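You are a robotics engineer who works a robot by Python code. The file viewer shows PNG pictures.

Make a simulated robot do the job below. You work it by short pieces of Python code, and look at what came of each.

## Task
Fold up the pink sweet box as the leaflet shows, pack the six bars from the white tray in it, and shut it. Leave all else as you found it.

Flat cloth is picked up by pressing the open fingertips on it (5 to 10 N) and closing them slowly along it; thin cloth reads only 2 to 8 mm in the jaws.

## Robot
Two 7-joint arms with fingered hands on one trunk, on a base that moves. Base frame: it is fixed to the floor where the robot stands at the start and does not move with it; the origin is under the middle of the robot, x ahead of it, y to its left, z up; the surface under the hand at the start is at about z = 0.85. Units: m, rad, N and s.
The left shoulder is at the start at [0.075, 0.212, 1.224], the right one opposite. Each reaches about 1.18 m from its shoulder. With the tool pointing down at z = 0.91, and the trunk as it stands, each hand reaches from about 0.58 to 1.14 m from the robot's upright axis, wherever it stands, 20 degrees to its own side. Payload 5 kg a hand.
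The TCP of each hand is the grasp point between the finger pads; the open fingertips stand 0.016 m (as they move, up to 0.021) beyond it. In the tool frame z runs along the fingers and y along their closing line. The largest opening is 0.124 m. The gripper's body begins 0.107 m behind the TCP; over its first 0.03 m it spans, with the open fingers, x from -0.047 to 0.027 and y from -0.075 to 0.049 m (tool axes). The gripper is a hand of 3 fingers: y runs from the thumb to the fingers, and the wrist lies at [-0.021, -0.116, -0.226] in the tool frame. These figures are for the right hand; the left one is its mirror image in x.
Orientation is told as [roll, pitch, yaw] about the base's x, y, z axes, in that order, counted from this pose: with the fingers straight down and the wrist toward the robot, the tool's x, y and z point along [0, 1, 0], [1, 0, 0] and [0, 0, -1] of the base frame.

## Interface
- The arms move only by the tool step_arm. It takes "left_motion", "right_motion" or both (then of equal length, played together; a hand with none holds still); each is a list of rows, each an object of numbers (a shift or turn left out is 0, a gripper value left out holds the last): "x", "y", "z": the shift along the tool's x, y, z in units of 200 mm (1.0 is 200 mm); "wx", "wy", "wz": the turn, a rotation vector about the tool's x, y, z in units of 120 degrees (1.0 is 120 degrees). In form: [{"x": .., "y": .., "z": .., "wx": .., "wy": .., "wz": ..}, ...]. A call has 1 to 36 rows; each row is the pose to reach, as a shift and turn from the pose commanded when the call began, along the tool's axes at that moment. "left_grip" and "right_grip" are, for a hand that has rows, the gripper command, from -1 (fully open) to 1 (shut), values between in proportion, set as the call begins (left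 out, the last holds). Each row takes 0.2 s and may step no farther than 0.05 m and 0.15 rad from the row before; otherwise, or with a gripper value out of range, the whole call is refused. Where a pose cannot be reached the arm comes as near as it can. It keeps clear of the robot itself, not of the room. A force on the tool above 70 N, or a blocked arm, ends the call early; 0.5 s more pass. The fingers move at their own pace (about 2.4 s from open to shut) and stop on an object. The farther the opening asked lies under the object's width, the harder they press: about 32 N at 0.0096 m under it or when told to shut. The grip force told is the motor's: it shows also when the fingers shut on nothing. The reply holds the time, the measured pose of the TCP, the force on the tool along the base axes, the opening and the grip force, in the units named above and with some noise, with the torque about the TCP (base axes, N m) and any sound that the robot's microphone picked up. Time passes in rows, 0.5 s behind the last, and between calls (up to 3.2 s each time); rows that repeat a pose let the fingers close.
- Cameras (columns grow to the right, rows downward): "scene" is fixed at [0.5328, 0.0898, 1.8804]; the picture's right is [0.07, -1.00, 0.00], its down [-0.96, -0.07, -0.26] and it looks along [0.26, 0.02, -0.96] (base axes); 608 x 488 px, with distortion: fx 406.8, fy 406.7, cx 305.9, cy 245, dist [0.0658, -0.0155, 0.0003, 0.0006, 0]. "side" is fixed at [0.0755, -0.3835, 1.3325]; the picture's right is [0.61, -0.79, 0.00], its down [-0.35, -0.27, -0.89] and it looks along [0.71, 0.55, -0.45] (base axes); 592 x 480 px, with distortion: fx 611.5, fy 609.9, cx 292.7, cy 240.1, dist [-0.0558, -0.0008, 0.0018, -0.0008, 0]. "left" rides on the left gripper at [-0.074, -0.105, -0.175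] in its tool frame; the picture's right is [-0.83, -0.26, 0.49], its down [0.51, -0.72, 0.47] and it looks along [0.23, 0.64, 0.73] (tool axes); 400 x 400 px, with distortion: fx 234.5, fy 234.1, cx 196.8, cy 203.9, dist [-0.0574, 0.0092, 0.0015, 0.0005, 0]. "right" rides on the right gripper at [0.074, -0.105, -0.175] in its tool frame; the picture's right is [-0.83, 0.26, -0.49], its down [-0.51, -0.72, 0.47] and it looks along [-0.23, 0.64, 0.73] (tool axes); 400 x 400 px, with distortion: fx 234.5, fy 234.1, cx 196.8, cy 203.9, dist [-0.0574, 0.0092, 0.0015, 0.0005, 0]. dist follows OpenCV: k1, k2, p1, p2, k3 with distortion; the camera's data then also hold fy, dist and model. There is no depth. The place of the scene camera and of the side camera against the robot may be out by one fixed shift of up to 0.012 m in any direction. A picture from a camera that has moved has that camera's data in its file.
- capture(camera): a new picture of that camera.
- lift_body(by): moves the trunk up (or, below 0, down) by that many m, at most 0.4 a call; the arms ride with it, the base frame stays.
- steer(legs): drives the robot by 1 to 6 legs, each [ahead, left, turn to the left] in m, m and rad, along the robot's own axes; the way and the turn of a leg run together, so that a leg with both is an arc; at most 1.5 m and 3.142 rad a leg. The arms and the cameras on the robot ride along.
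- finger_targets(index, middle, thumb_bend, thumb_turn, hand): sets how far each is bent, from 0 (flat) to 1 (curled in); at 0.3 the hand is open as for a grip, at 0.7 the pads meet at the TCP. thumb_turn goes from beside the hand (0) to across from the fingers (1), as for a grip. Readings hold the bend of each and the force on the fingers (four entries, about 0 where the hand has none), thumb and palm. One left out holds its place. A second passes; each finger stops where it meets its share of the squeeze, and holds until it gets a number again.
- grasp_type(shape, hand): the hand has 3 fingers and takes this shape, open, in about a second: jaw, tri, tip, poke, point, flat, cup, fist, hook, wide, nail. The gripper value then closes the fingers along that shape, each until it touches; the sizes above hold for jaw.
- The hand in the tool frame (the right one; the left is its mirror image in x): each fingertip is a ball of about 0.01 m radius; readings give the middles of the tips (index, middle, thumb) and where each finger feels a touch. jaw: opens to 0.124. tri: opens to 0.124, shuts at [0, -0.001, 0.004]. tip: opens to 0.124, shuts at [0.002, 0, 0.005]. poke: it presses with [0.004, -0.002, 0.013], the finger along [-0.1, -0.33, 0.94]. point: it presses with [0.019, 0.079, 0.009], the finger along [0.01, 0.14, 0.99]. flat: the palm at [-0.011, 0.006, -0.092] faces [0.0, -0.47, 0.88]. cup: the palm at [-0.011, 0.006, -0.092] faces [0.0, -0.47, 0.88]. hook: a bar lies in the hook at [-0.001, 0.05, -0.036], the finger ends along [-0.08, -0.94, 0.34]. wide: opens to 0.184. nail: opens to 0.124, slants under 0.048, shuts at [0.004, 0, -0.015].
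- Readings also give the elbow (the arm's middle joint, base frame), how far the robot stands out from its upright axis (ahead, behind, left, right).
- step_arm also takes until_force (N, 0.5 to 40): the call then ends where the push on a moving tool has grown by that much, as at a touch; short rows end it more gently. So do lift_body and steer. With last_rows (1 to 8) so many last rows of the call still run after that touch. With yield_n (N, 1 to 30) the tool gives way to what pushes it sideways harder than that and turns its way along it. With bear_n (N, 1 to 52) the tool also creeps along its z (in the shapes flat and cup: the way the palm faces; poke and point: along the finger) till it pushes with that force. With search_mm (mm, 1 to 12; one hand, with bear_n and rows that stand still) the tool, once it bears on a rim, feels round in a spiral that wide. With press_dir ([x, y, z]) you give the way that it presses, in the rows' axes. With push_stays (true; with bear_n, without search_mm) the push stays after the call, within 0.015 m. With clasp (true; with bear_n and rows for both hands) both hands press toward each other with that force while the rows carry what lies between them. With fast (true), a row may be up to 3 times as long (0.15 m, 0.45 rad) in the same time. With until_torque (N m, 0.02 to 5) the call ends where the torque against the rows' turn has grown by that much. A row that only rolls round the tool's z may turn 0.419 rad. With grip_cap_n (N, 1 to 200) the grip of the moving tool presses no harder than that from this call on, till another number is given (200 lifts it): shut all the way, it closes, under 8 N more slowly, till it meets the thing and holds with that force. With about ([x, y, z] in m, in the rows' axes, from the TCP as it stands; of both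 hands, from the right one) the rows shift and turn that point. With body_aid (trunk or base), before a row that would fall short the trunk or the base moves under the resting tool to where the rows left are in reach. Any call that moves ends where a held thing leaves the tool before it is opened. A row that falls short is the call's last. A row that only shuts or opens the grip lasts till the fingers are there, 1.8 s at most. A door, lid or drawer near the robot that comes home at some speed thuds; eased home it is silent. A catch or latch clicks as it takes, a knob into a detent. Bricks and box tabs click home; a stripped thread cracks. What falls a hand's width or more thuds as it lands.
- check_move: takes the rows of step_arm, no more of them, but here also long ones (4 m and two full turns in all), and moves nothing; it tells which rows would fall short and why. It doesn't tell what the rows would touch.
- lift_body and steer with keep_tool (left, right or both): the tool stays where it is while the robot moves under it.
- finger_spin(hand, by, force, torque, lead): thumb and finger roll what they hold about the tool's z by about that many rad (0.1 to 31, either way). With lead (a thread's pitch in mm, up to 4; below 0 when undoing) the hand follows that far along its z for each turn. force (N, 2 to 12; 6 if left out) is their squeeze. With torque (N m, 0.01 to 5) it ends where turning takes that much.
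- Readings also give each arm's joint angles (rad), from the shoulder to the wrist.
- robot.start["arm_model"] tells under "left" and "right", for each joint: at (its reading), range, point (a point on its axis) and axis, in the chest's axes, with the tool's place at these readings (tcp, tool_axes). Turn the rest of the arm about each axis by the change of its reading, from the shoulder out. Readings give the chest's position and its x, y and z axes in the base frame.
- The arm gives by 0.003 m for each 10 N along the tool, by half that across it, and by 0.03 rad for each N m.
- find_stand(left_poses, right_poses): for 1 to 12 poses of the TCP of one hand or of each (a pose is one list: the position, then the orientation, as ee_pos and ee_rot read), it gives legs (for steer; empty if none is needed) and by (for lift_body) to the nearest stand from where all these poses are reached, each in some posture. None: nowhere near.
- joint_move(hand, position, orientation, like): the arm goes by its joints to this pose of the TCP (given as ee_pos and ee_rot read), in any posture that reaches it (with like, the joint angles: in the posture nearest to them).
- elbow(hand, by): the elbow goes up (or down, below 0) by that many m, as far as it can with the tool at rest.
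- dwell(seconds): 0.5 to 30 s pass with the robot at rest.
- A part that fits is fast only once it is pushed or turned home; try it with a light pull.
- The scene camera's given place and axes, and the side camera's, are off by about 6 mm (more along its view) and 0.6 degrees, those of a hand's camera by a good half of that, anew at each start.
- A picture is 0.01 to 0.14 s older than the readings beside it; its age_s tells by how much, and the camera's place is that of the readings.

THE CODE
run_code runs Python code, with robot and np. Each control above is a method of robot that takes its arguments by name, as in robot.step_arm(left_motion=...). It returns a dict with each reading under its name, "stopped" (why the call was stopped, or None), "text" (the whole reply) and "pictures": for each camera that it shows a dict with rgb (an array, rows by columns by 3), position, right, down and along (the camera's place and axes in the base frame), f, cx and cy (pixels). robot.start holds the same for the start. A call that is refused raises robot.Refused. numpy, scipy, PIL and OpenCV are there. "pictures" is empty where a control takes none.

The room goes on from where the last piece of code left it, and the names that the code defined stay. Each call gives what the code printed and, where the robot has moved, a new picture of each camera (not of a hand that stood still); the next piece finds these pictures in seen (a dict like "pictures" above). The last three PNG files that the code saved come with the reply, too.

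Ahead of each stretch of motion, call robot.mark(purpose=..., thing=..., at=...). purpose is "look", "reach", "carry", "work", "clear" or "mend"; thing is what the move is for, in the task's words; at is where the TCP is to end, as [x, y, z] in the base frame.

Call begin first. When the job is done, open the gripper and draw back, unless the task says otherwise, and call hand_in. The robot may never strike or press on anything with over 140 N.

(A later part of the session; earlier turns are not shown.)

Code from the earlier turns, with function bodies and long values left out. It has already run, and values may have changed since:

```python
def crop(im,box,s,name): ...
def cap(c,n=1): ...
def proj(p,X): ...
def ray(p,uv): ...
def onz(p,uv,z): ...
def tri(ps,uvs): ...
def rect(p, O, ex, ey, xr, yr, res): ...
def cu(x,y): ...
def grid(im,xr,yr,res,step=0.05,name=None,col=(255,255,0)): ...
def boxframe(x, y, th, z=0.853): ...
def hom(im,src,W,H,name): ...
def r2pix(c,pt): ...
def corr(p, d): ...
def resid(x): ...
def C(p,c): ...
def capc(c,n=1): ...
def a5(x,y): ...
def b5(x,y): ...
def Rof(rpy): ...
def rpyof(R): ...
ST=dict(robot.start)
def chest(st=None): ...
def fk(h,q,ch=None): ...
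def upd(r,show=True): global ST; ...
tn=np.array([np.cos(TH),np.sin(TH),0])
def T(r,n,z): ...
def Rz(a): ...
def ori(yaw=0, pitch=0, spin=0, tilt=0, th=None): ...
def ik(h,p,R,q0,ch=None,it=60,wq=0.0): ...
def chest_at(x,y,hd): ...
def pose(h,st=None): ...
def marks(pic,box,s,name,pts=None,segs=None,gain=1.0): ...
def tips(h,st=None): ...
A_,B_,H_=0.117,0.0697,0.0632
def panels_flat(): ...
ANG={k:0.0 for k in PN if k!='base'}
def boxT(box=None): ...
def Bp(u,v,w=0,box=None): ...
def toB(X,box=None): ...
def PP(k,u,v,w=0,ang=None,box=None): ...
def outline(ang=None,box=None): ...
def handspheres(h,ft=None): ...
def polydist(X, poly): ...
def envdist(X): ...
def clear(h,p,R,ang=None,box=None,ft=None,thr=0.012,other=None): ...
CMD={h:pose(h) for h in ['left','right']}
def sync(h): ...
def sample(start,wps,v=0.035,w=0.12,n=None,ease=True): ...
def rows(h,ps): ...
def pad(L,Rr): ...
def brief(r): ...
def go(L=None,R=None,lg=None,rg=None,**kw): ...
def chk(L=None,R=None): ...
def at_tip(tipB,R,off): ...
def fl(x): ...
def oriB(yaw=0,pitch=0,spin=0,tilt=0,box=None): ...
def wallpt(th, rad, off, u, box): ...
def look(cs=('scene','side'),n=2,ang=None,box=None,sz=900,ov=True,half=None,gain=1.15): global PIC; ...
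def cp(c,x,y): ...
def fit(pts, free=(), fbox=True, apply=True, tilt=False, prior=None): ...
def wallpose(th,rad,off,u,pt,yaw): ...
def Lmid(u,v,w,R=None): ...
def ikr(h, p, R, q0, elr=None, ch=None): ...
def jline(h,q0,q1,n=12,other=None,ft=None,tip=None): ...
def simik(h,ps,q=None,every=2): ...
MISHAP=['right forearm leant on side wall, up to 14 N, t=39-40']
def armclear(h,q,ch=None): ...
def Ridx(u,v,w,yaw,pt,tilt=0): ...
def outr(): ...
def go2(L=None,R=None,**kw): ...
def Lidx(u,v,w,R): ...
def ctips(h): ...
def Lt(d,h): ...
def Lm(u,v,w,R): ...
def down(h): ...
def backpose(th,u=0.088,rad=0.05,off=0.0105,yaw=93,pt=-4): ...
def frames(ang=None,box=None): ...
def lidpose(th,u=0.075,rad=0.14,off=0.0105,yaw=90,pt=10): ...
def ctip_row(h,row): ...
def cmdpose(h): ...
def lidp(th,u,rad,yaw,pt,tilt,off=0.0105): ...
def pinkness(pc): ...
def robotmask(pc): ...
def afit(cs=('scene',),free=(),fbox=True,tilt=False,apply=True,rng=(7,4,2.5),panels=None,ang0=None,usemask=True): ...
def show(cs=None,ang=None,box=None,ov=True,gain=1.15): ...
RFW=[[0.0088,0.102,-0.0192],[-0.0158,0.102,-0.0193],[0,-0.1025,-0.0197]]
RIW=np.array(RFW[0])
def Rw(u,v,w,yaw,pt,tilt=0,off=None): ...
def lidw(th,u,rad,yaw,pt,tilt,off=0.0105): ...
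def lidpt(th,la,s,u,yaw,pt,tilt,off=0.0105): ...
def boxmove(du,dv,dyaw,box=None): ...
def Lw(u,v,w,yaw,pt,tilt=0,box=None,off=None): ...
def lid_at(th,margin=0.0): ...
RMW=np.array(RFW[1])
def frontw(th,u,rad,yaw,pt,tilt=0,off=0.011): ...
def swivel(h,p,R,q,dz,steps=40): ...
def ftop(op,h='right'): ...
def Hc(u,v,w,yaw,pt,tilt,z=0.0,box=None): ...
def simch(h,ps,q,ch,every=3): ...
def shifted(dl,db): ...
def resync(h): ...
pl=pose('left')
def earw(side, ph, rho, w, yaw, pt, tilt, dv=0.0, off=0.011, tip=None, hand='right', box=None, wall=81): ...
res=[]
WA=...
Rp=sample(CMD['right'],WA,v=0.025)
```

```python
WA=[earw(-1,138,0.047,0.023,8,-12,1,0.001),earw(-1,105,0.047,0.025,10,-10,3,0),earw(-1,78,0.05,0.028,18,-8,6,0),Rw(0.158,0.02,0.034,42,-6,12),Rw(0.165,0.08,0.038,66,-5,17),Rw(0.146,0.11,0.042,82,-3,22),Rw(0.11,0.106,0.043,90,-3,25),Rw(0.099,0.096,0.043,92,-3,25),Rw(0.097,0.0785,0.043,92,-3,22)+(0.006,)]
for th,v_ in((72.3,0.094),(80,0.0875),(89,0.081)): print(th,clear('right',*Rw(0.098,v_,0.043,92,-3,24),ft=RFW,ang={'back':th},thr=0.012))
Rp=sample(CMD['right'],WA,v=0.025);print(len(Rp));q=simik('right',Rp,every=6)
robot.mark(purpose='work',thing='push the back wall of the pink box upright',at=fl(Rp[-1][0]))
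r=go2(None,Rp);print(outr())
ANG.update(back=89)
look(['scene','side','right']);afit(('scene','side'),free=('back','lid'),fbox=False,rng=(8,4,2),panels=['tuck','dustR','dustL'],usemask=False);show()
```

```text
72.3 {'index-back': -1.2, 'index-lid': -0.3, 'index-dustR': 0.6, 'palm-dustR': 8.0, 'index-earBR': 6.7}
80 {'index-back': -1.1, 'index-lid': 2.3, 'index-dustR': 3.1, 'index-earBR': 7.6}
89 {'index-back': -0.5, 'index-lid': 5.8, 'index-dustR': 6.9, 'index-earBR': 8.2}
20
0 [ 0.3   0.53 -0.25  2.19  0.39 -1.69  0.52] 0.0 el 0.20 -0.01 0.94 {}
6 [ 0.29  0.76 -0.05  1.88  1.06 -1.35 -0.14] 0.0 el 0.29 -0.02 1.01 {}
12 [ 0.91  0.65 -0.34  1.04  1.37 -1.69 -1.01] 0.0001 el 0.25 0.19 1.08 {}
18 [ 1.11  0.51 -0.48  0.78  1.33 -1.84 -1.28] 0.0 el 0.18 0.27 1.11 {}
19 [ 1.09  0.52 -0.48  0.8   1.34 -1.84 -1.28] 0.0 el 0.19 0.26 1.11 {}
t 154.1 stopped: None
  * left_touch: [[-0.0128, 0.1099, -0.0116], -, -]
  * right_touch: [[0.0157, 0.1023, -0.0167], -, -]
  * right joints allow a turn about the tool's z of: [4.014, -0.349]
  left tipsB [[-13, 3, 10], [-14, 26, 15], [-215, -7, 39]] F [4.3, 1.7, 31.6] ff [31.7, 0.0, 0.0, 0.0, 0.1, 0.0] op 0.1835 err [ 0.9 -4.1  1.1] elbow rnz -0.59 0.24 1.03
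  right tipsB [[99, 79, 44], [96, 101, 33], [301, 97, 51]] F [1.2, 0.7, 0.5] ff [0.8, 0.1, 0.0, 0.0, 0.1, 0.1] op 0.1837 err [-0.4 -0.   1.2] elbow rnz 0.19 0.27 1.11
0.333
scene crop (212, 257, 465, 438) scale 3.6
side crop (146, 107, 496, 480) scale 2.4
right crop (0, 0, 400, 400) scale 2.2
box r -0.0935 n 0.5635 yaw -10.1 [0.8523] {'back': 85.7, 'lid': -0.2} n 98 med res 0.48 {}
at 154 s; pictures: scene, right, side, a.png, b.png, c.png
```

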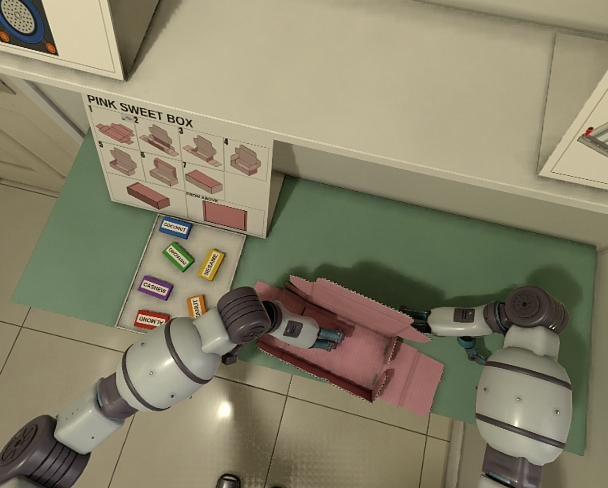

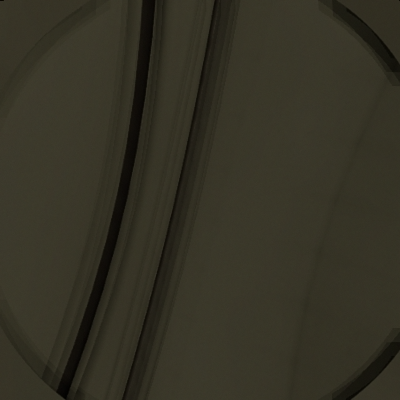

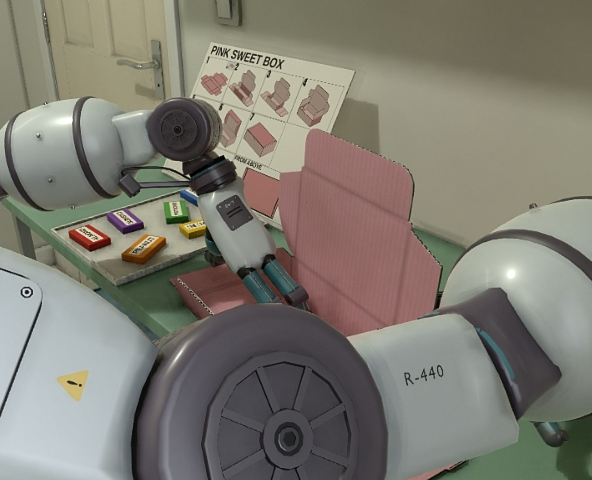

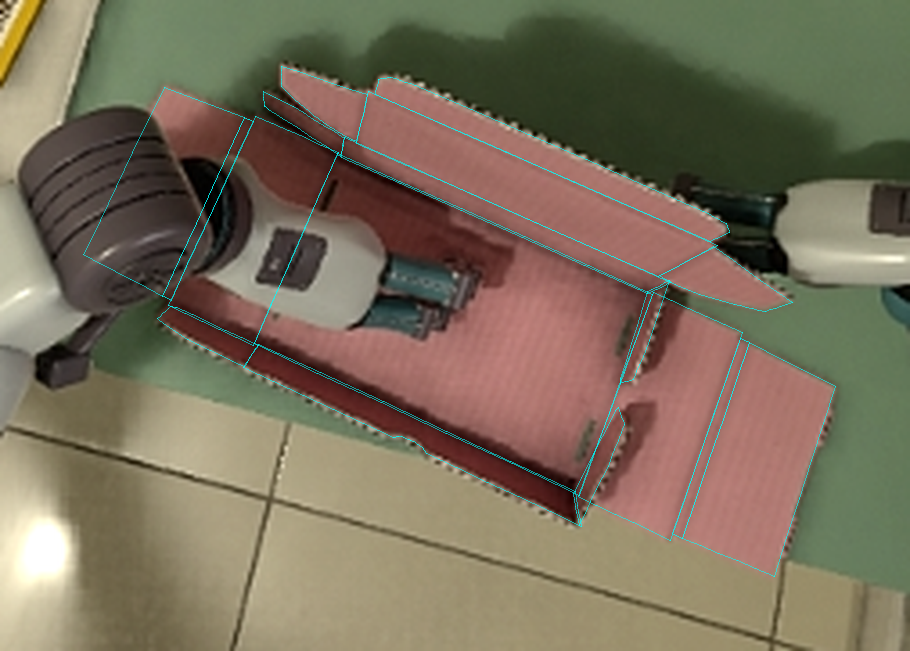

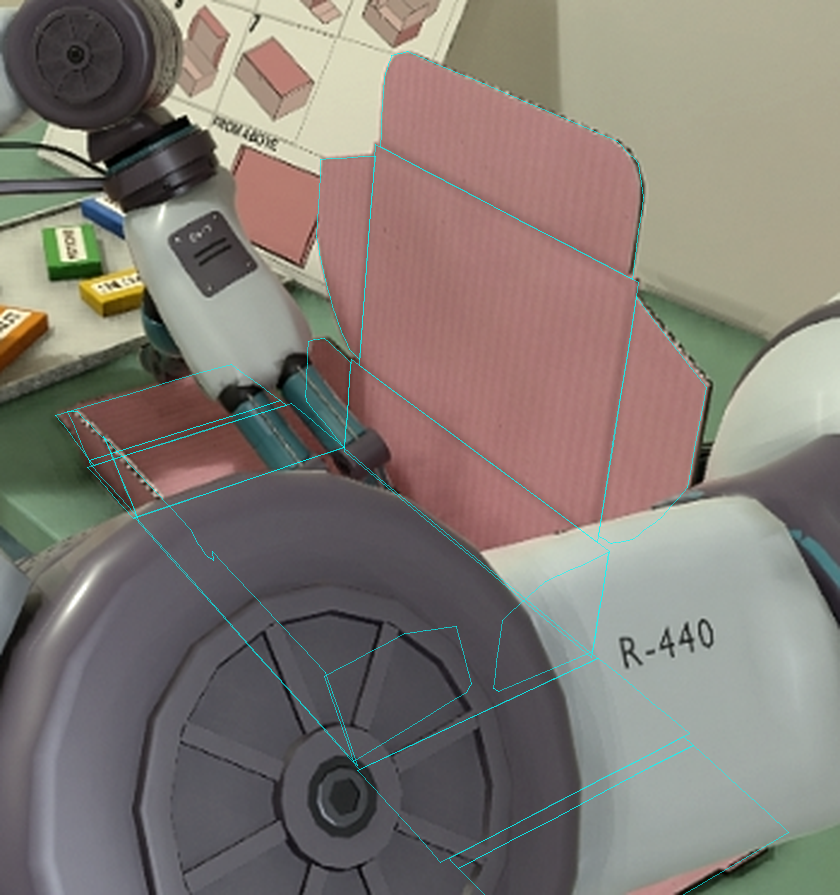

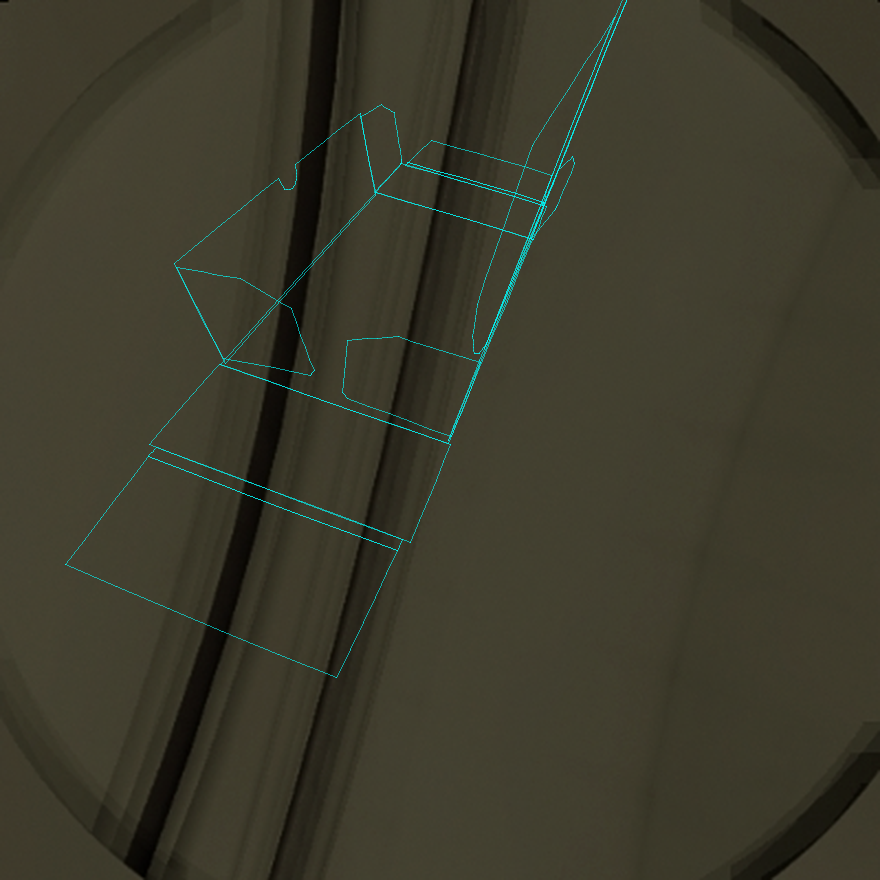

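```python
ANG.update(back=82,lid=0,earFR=84,earBR=87)
def Rm(u,v,w,yaw,pt,tilt=0): return Rw(u,v,w,yaw,pt,tilt,off=RMW)
ent=Rm(0.238,-0.0615,-0.019,50,45)
print('entry n',(ent[0]+ent[1]@RMW)@tn,'corner n',Bp(0.248,-0.0633,0)@tn)
W1=[Rw(0.118,0.098,0.043,90,-3,21),Rw(0.163,0.092,0.042,72,-3,14),Rw(0.16,0.01,0.044,54,0,5),Rw(0.14,-0.095,0.045,42,8,0),Rm(0.104,-0.108,0.043,38,12),Rm(0.092,-0.096,0.043,38,14),Rm(0.092,-0.0815,0.043,38,15)+(0.008,)]
R1=sample(CMD['right'],W1,v=0.035)
W2=[Rm(0.115,-0.1,0.04,40,20),Rm(0.2,-0.105,0.012,46,35),Rm(0.252,-0.088,-0.02,50,44),ent]
R2=sample(R1[-1],W2,v=0.035)
for i,a in enumerate(R1+R2): print(i,np.round(toB(a[0]+a[1]@RMW),3),clear('right',*a,ft=RFW,thr=0.008,other=pl))
q=simik('right',R1+R2,every=3)
```

```text
entry n 0.4612157736216791 corner n 0.4576900006368053
0 [0.111 0.116 0.034] {'index-back': 5.7, 'index-earBR': 5.9}
1 [0.131 0.128 0.034] {}
2 [0.15  0.126 0.035] {}
3 [0.167 0.118 0.036] {}
4 [0.176 0.103 0.037] {}
5 [0.177 0.078 0.039] {}
6 [0.175 0.048 0.041] {}
7 [0.174 0.019 0.043] {}
8 [ 0.173 -0.014  0.044] {}
9 [ 0.171 -0.047  0.045] {}
10 [ 0.164 -0.072  0.045] {}
11 [ 0.144 -0.088  0.045] {}
12 [ 0.114 -0.103  0.044] {}
13 [ 0.093 -0.097  0.043] {'middle-front': 4.4}
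14 [ 0.089 -0.087  0.043] {'middle-front': -5.7}
15 [ 0.09  -0.083  0.043] {'index-front': 4.7, 'middle-front': -9.9}
16 [ 0.092 -0.082  0.043] {'index-front': 3.6, 'middle-front': -11.0, 'middle-earFR': 6.8}
17 [ 0.106 -0.094  0.042] {'middle-front': 1.8, 'middle-earFR': 3.6}
18 [ 0.133 -0.104  0.035] {}
19 [ 0.165 -0.106  0.026] {}
20 [ 0.196 -0.105  0.014] {}
21 [ 0.228 -0.098 -0.005] {}
22 [ 0.251 -0.089 -0.02 ] {}
23 [ 0.246 -0.074 -0.019] {}
24 [ 0.238 -0.062 -0.019] {'middle-table': 3.5, 'middle-innerR': -1.3}
0 [ 1.12  0.51 -0.45  0.73  1.3  -1.83 -1.31] 0.0 el 0.19 0.27 1.12 {}
3 [ 0.86  0.66 -0.29  1.13  1.35 -1.64 -1.03] 0.0001 el 0.25 0.17 1.07 {}
6 [ 0.42  0.78 -0.09  1.68  1.28 -1.35 -0.65] 0.0001 el 0.30 0.02 1.03 {}
9 [-0.01  0.77  0.12  2.06  1.1  -1.11 -0.41] 0.0 el 0.30 -0.12 1.02 {}
12 [-0.17  0.58  0.11  2.26  0.79 -1.   -0.25] 0.0 el 0.23 -0.20 0.98 {}
15 [-0.12  0.53  0.06  2.22  0.74 -0.95 -0.26] 0.0 el 0.21 -0.19 0.96 {}
18 [-0.28  0.64  0.12  2.14  1.09 -0.62 -0.55] 0.0 el 0.25 -0.23 1.00 {}
21 [-0.25  0.58  0.23  1.73  2.04 -0.75 -1.59] 0.0 el 0.23 -0.23 0.99 {}
24 [-0.09  0.52  0.23  1.52  2.14 -0.91 -1.75] 0.0 el 0.21 -0.17 0.95 {}
at 154 s; pictures: none, as the robot has not moved
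```

```python
ent=Rm(0.238,-0.0612,-0.02,55,44)
W1=[Rw(0.118,0.098,0.043,90,-3,21),Rw(0.163,0.092,0.042,73,-3,14),Rw(0.16,0.01,0.044,57,0,5),Rw(0.14,-0.097,0.045,47,8,0),Rm(0.104,-0.11,0.043,44,12),Rm(0.092,-0.097,0.043,44,14),Rm(0.092,-0.0805,0.043,44,15)+(0.008,)]
R1=sample(CMD['right'],W1,v=0.035)
W2=[Rm(0.113,-0.102,0.04,47,20),Rm(0.2,-0.107,0.012,53,34),Rm(0.254,-0.088,-0.021,55,43),ent]
R2=sample(R1[-1],W2,v=0.032)
print([clear('right',*a,ft=RFW,thr=0.005,other=pl) for a in R2]);q=simik('right',R1+R2,every=6)
robot.mark(purpose='work',thing='push the front wall of the pink box upright',at=fl(R1[-1][0]))
r=go2(None,R1)
robot.mark(purpose='reach',thing='right side flap of the pink box',at=fl(ent[0]))
r=go2(None,R2);print(outr(),ST['right_joint angles'])
ANG.update(front=82)
look(['scene','side','right'])
```

```text
[{'middle-front': 1.0, 'middle-earFR': 3.8}, {}, {}, {}, {}, {}, {}, {}, {'middle-table': 3.2, 'middle-innerR': -1.9}]
0 [ 1.12  0.51 -0.45  0.74  1.3  -1.83 -1.31] 0.0 el 0.19 0.27 1.12 {}
6 [ 0.41  0.79 -0.09  1.68  1.29 -1.35 -0.68] 0.0 el 0.30 0.02 1.03 {}
12 [-0.16  0.61  0.12  2.23  0.91 -1.   -0.37] 0.0 el 0.24 -0.19 0.98 {}
18 [-0.23  0.64  0.14  2.1   1.24 -0.74 -0.71] 0.0001 el 0.26 -0.22 1.00 {}
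24 [-0.06  0.53  0.26  1.48  2.09 -1.04 -1.73] 0.0 el 0.22 -0.16 0.95 {}
25 [-0.03  0.52  0.24  1.47  2.09 -1.04 -1.72] 0.0002 el 0.21 -0.15 0.95 {}
t 158.0 stopped: None
  * left_touch: [[-0.0139, 0.1095, -0.0113], -, -]
  * right_touch: [-, [-0.0198, 0.1111, -0.0168], -]
  * right joints allow a turn about the tool's z of: [0.873, -3.491]
  left tipsB [[-12, 2, 9], [-14, 26, 14], [-214, -7, 38]] F [4.5, 1.3, 31.3] ff [31.9, 0.1, 0.0, 0.0, 0.0, 0.1] op 0.1833 err [ 0.8 -4.1  0.1] elbow rnz -0.59 0.24 1.02
  right tipsB [[73, -97, 42], [91, -82, 40], [217, -233, -10]] F [-1.9, 0.5, -0.1] ff [0.1, 1.6, 0.0, 0.0, 0.0, 0.1] op 0.1837 err [ 0.6  1.  -0.7] elbow rnz 0.22 -0.17 0.96
t 160.2 stopped: None
  * left_touch: [[-0.0128, 0.1096, -0.0113], -, -]
  * right_touch: [-, [-0.0188, 0.1037, -0.007], -]
  * right joints allow a turn about the tool's z of: [0.873, -1.92]
  left tipsB [[-12, 3, 9], [-14, 27, 14], [-214, -6, 39]] F [3.9, -0.1, 30.8] ff [31.3, 0.1, 0.1, 0.1, 0.0, 0.0] op 0.1837 err [ 1.7 -4.4  0.7] elbow rnz -0.59 0.24 1.02
  right tipsB [[225, -82, -18], [238, -65, -20], [350, -158, -162]] F [-7.1, -1.0, -0.9] ff [0.0, 5.9, 0.0, 0.0, 0.0, 0.0] op 0.1837 err [-0.4 -0.5  1.1] elbow rnz 0.19 -0.15 0.94
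0.402 [-0.019, 0.464, 0.307, 1.461, 2.018, -1.096, -1.714]
scene crop (212, 248, 465, 438) scale 3.6
side crop (146, 105, 496, 480) scale 2.4
right crop (0, 0, 400, 400) scale 2.2
at 160 s; pictures: scene, right, side, a.png, b.png, c.png
```

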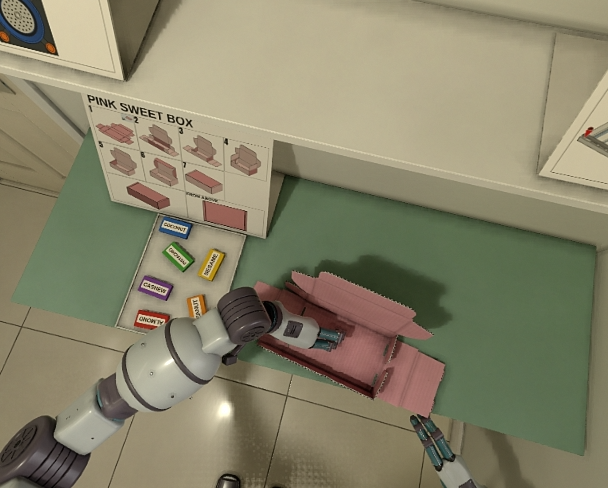

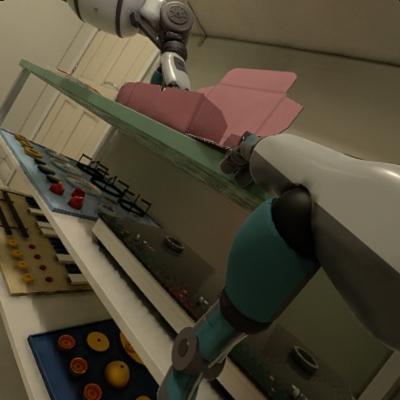

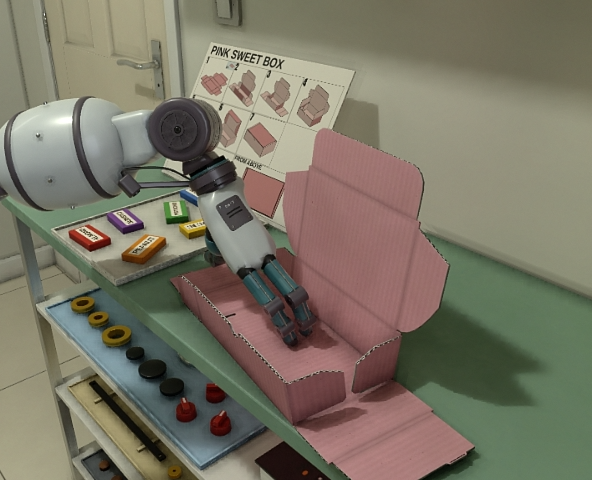

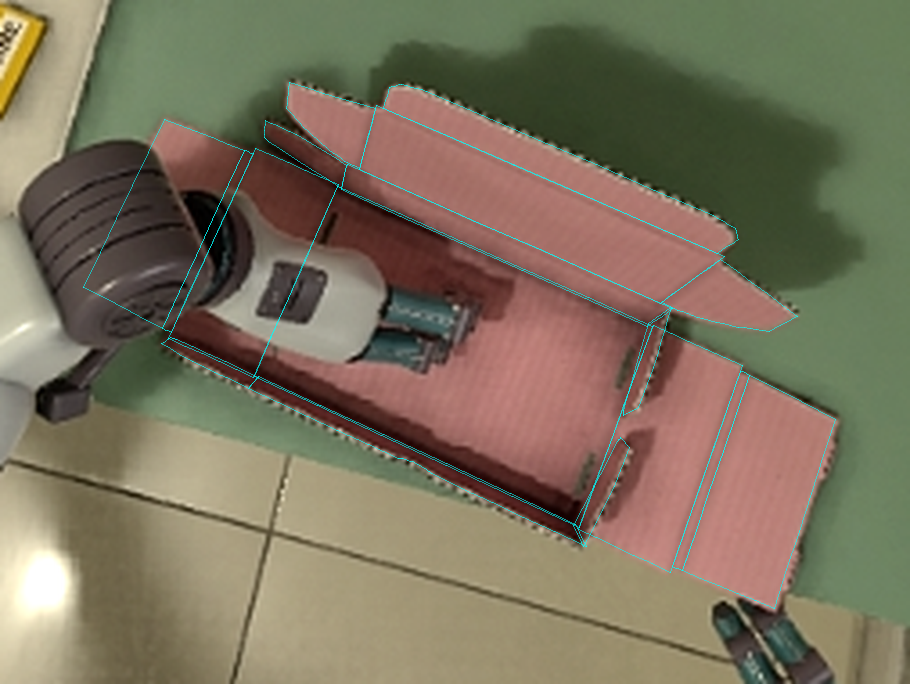

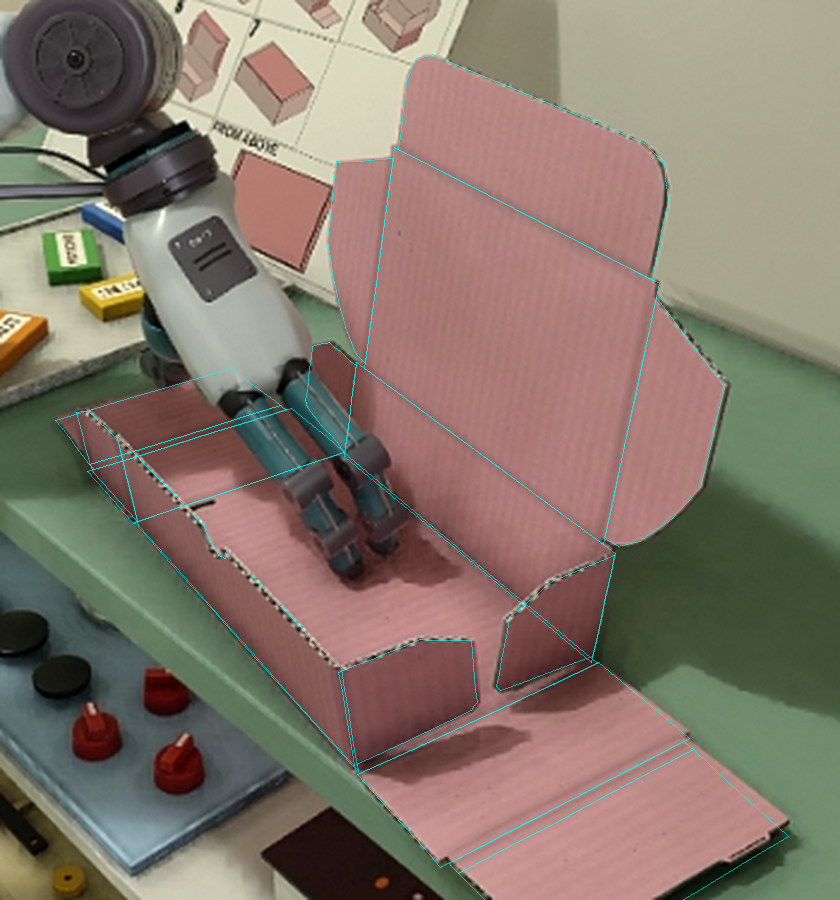

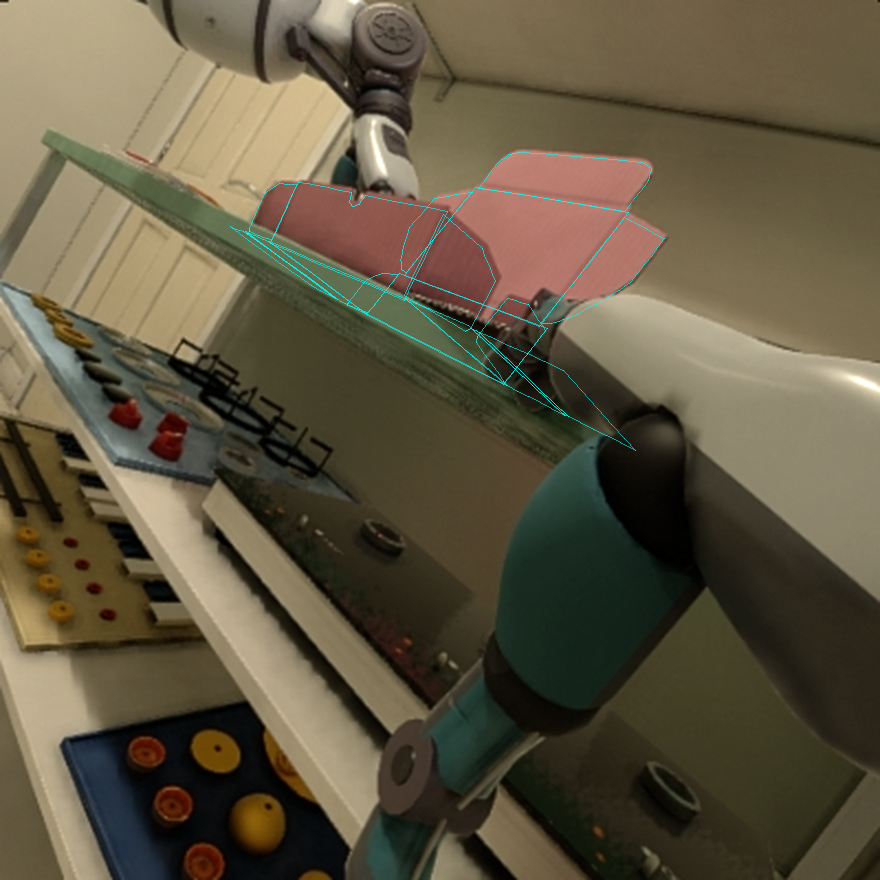

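```python
MISHAP.append('right fingertip touched the table edge with ~7 N while going under the right flap')
ANG.update(front=81,back=81)
def flapw(al,rad,v,yaw,pt,tilt=0,off=0.012,tip=None):
    a=np.radians(al);return Rw(0.117+rad*np.cos(a)+off*np.sin(a),v,-0.001+rad*np.sin(a)-off*np.cos(a),yaw,pt,tilt,off=RMW if tip is None else tip)
spec=[(2,0.121,-0.066,55,44),(9,0.12,-0.064,56,44),(17,0.118,-0.052,58,43),(30,0.117,-0.032,62,38),(45,0.116,-0.015,66,30),(60,0.116,-0.004,70,19)]
WB=[flapw(*s) for s in spec]
Rp=sample(CMD['right'],[w_+(0.012,) if i<2 else w_ for i,w_ in enumerate(WB)],v=0.02)
for i,a in enumerate(Rp):
    tp=toB(a[0]+a[1]@RMW);al=np.degrees(np.arctan2(tp[2]+0.001,tp[0]-0.117))+5.9
    print(i,np.round(tp,3),round(al),clear('right',*a,ft=RFW,ang={'sideR':max(al,0)},thr=0.015))
q=simik('right',Rp,every=4)
```

```text
0 [ 0.238 -0.064 -0.015] -1 {'middle-table': 6.4, 'index-innerR': 13.3, 'middle-innerR': -2.0}
1 [ 0.238 -0.066 -0.004] 4 {'middle-table': 7.8, 'index-innerR': 13.3, 'middle-innerR': -1.8}
2 [ 0.237 -0.063  0.007] 10 {'middle-table': 8.1, 'index-innerR': 10.7, 'middle-innerR': -2.9}
3 [ 0.233 -0.052  0.022] 17 {'middle-table': 14.5, 'index-innerR': 0.7, 'middle-innerR': -6.8}
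4 [ 0.229 -0.041  0.035] 24 {'index-innerR': -6.2, 'middle-innerR': -6.0}
5 [ 0.224 -0.031  0.048] 31 {'index-innerR': -10.0, 'middle-innerR': -4.5}
6 [ 0.216 -0.023  0.06 ] 38 {'index-innerR': -9.4, 'middle-innerR': -4.0}
7 [ 0.208 -0.015  0.072] 45 {'index-innerR': -8.4, 'middle-innerR': -2.4}
8 [ 0.197 -0.009  0.083] 52 {'index-innerR': -7.9, 'middle-innerR': -1.9}
9 [ 0.189 -0.005  0.09 ] 57 {'index-innerR': -7.3, 'middle-innerR': -1.1}
10 [ 0.185 -0.004  0.093] 60 {'index-innerR': -7.0, 'middle-innerR': -0.6}
0 [-0.02  0.47  0.3   1.48  2.01 -1.08 -1.69] 0.0001 el 0.19 -0.15 0.94 {}
4 [ 0.02  0.58  0.25  1.54  1.97 -1.1  -1.54] 0.0 el 0.24 -0.13 0.96 {}
8 [ 0.16  0.81  0.08  1.64  1.8  -1.12 -1.23] 0.0 el 0.31 -0.07 1.03 {'rwall': 0.036}
10 [ 0.22  0.87  0.01  1.68  1.73 -1.14 -1.13] 0.0 el 0.33 -0.05 1.05 {'rwall': 0.038}
at 160 s; pictures: none, as the robot has not moved
```

```python
robot.mark(purpose='work',thing='raise the right side wall of the pink box',at=fl(Rp[-1][0]))
r=go2(None,Rp);print(outr(),ST['right_joint angles'])
ANG.update(sideR=60,spineR=4,innerR=3)
look(['scene','side','right'])
```

```text
t 162.9 stopped: None
  * left_touch: [[-0.0129, 0.1101, -0.0116], -, -]
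  * right_touch: [[0.0153, 0.1093, -0.0214], -, -]
  * right joints allow a turn about the tool's z of: [2.618, -2.443]
  left tipsB [[-12, 3, 9], [-13, 27, 14], [-214, -6, 38]] F [4.6, -0.2, 31.8] ff [31.4, 0.1, 0.0, 0.0, 0.0, 0.0] op 0.184 err [ 1.9 -4.6  0.3] elbow rnz -0.59 0.24 1.03
  right tipsB [[178, -28, 94], [187, -4, 92], [362, -86, 27]] F [-0.6, -0.8, 0.1] ff [1.0, 0.0, 0.0, 0.0, 0.1, 0.0] op 0.1839 err [-0.3  0.1  0.3] elbow rnz 0.34 -0.05 1.05
0.45 [0.218, 0.878, 0.017, 1.689, 1.731, -1.138, -1.121]
scene crop (212, 246, 455, 430) scale 3.7
side crop (146, 105, 471, 449) scale 2.6
right crop (0, 0, 400, 400) scale 2.2
at 163 s; pictures: scene, right, side, a.png, b.png, c.png
```

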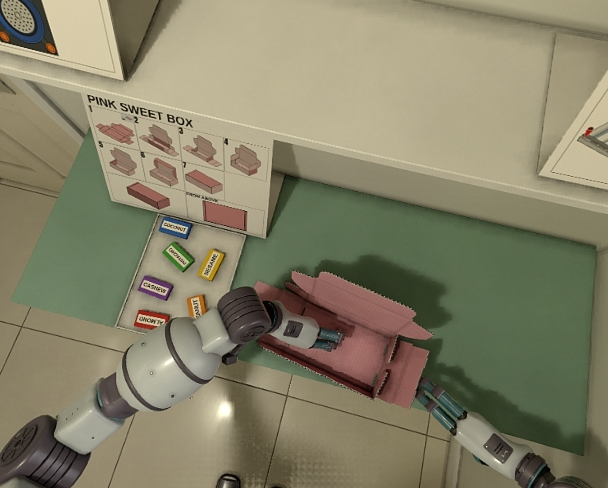

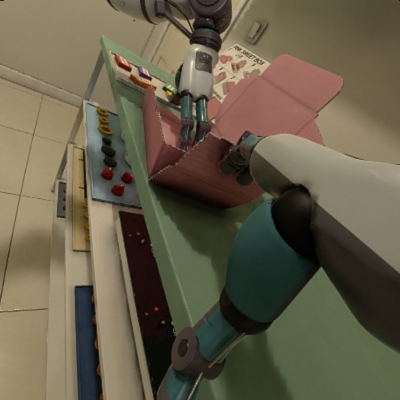

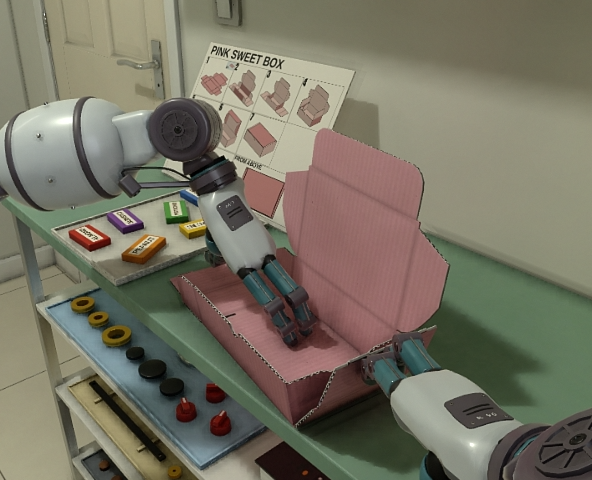

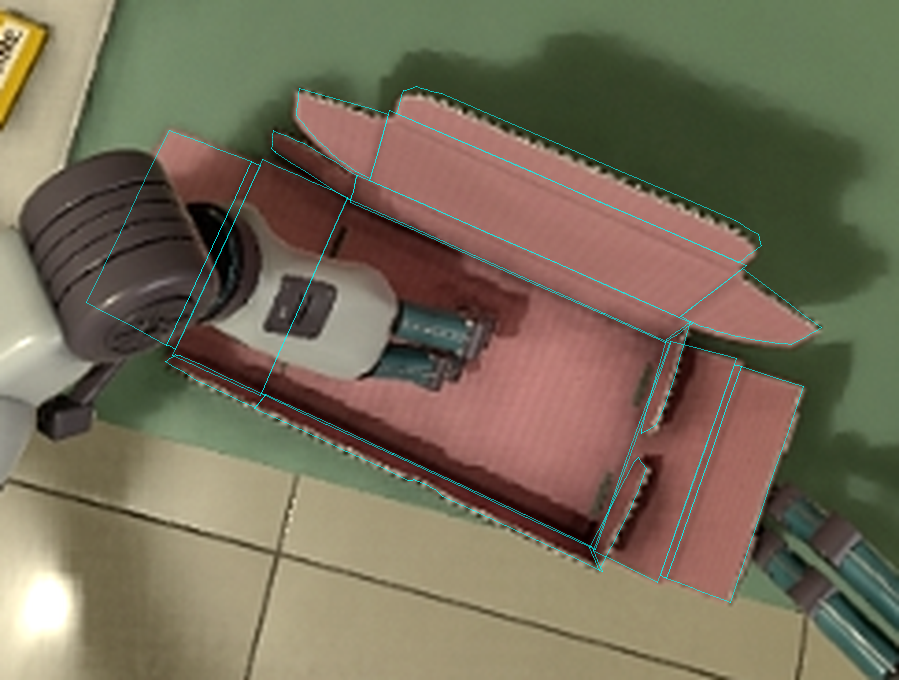

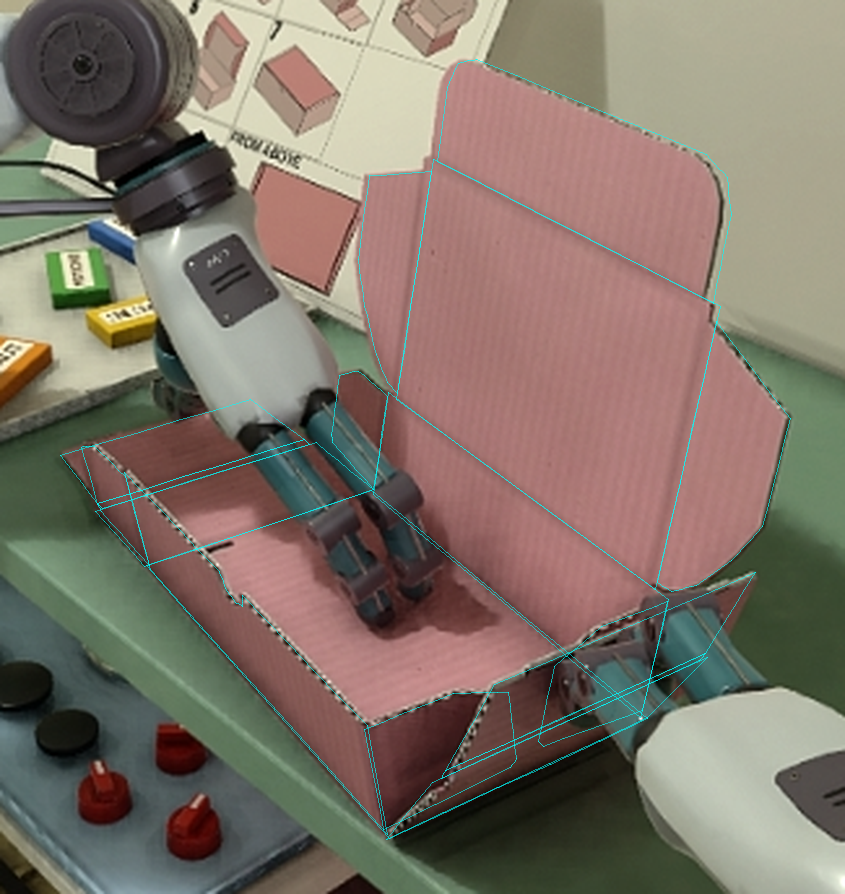

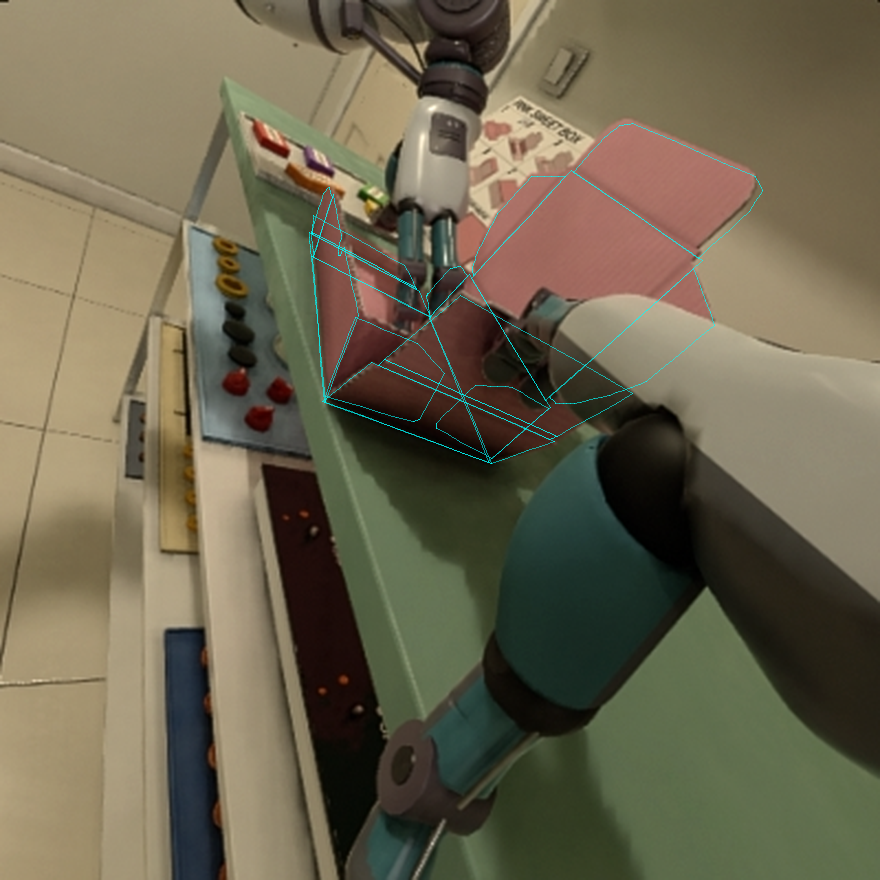

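```python
OP=0.024;FT=np.array(ftop(OP));FM=FT[:2].mean(0)
def Rf_(u,v,w,yaw,pt,tilt=0): return Rw(u,v,w,yaw,pt,tilt,off=FM)
c1=Rf_(0.137,-0.004,0.102,84,24)
print(np.round(toB(CMD['right'][0]),3),np.round(toB(c1[0]),3))
Rp=sample(CMD['right'],[c1],n=16,ease=False)
for i in(0,3,5,8,11,15):
    op=max(0.184-0.052*0.2*(i+1),OP);a=Rp[i];print(i,round(op,3),np.round(toB(a[0]+np.array(ftop(op))@a[1].T),3).tolist())
q=simik('right',Rp,every=5)
robot.mark(purpose='work',thing='raise the right side wall of the pink box',at=fl(c1[0]))
r=go2(None,Rp[:6],rg=1-2*OP/0.184)
if ST['right_opening']<0.14:
    r=go2(None,sample(CMD['right'],[c1],n=7,ease=False))
print(ST['right_fingertips'],outr())
ANG.update(sideR=84,spineR=4,innerR=4)
look(['scene','side','right'])
```

```text
[ 0.265 -0.05   0.042] [ 0.16 -0.01  0.1 ]
0 0.174 [[0.173, -0.027, 0.091], [0.182, -0.004, 0.091], [0.349, -0.079, 0.028]]
3 0.142 [[0.164, -0.027, 0.086], [0.171, -0.003, 0.086], [0.312, -0.062, 0.031]]
5 0.122 [[0.158, -0.026, 0.085], [0.164, -0.002, 0.085], [0.288, -0.051, 0.035]]
8 0.09 [[0.15, -0.025, 0.087], [0.156, -0.0, 0.087], [0.253, -0.038, 0.047]]
11 0.059 [[0.145, -0.022, 0.092], [0.149, 0.003, 0.091], [0.219, -0.025, 0.062]]
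15 0.024 [[0.136, -0.016, 0.102], [0.138, 0.008, 0.102], [0.177, -0.012, 0.085]]
0 [ 0.24  0.87  0.    1.68  1.74 -1.15 -1.13] 0.0001 el 0.33 -0.04 1.05 {'rwall': 0.041}
5 [ 0.34  0.85 -0.06  1.66  1.75 -1.2  -1.14] 0.0001 el 0.32 -0.01 1.05 {}
10 [ 0.44  0.82 -0.12  1.64  1.76 -1.26 -1.15] 0.0001 el 0.31 0.02 1.04 {}
15 [ 0.53  0.78 -0.17  1.6   1.78 -1.32 -1.16] 0.0001 el 0.30 0.06 1.04 {}
t 164.6 stopped: None
  * left_touch: [[-0.0144, 0.11, -0.0116], -, -]
  * right_touch: [-, [-0.0124, 0.0797, -0.0281], -]
  * right joints allow a turn about the tool's z of: [2.618, -2.269]
  left tipsB [[-13, 2, 9], [-14, 27, 14], [-215, -6, 39]] F [4.8, 0.5, 31.5] ff [31.3, 0.1, 0.0, 0.1, 0.0, 0.0] op 0.184 err [ 2.1 -4.4  0.4] elbow rnz -0.59 0.24 1.03
  right tipsB [[171, -29, 79], [179, -5, 78], [285, -50, 37]] F [-0.2, -1.2, 1.4] ff [0.0, 0.8, 0.0, 0.1, 0.0, 0.1] op 0.1023 err [1.1 0.3 0.7] elbow rnz 0.32 -0.01 1.05
t 166.8 stopped: None
  * left_touch: [[-0.0135, 0.1081, -0.0122], -, -]
  * right_touch: [-, [-0.0146, 0.0498, -0.0023], -]
  * right joints allow a turn about the tool's z of: [2.618, -2.269]
  left tipsB [[-11, 3, 11], [-13, 27, 14], [-214, -6, 39]] F [3.4, 0.7, 30.2] ff [30.8, 0.1, 0.0, 0.0, 0.0, 0.0] op 0.184 err [ 1.8 -4.7  0.3] elbow rnz -0.59 0.24 1.03
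  right tipsB [[140, -15, 105], [138, 10, 105], [181, -10, 88]] F [-0.3, -0.4, -0.1] ff [0.0, 0.8, 0.0, 0.1, 0.1, 0.1] op 0.0233 err [ 0.3 -1.9  0.7] elbow rnz 0.30 0.06 1.04
[[0.0081, 0.0202, 0.0046], [-0.0161, 0.0245, 0.0061], [-0.0005, -0.0227, 0.0037]] 0.396
scene crop (212, 246, 455, 421) scale 3.7
side crop (146, 105, 471, 449) scale 2.6
right crop (0, 0, 400, 400) scale 2.2
at 167 s; pictures: scene, right, side, a.png, b.png, c.png
```

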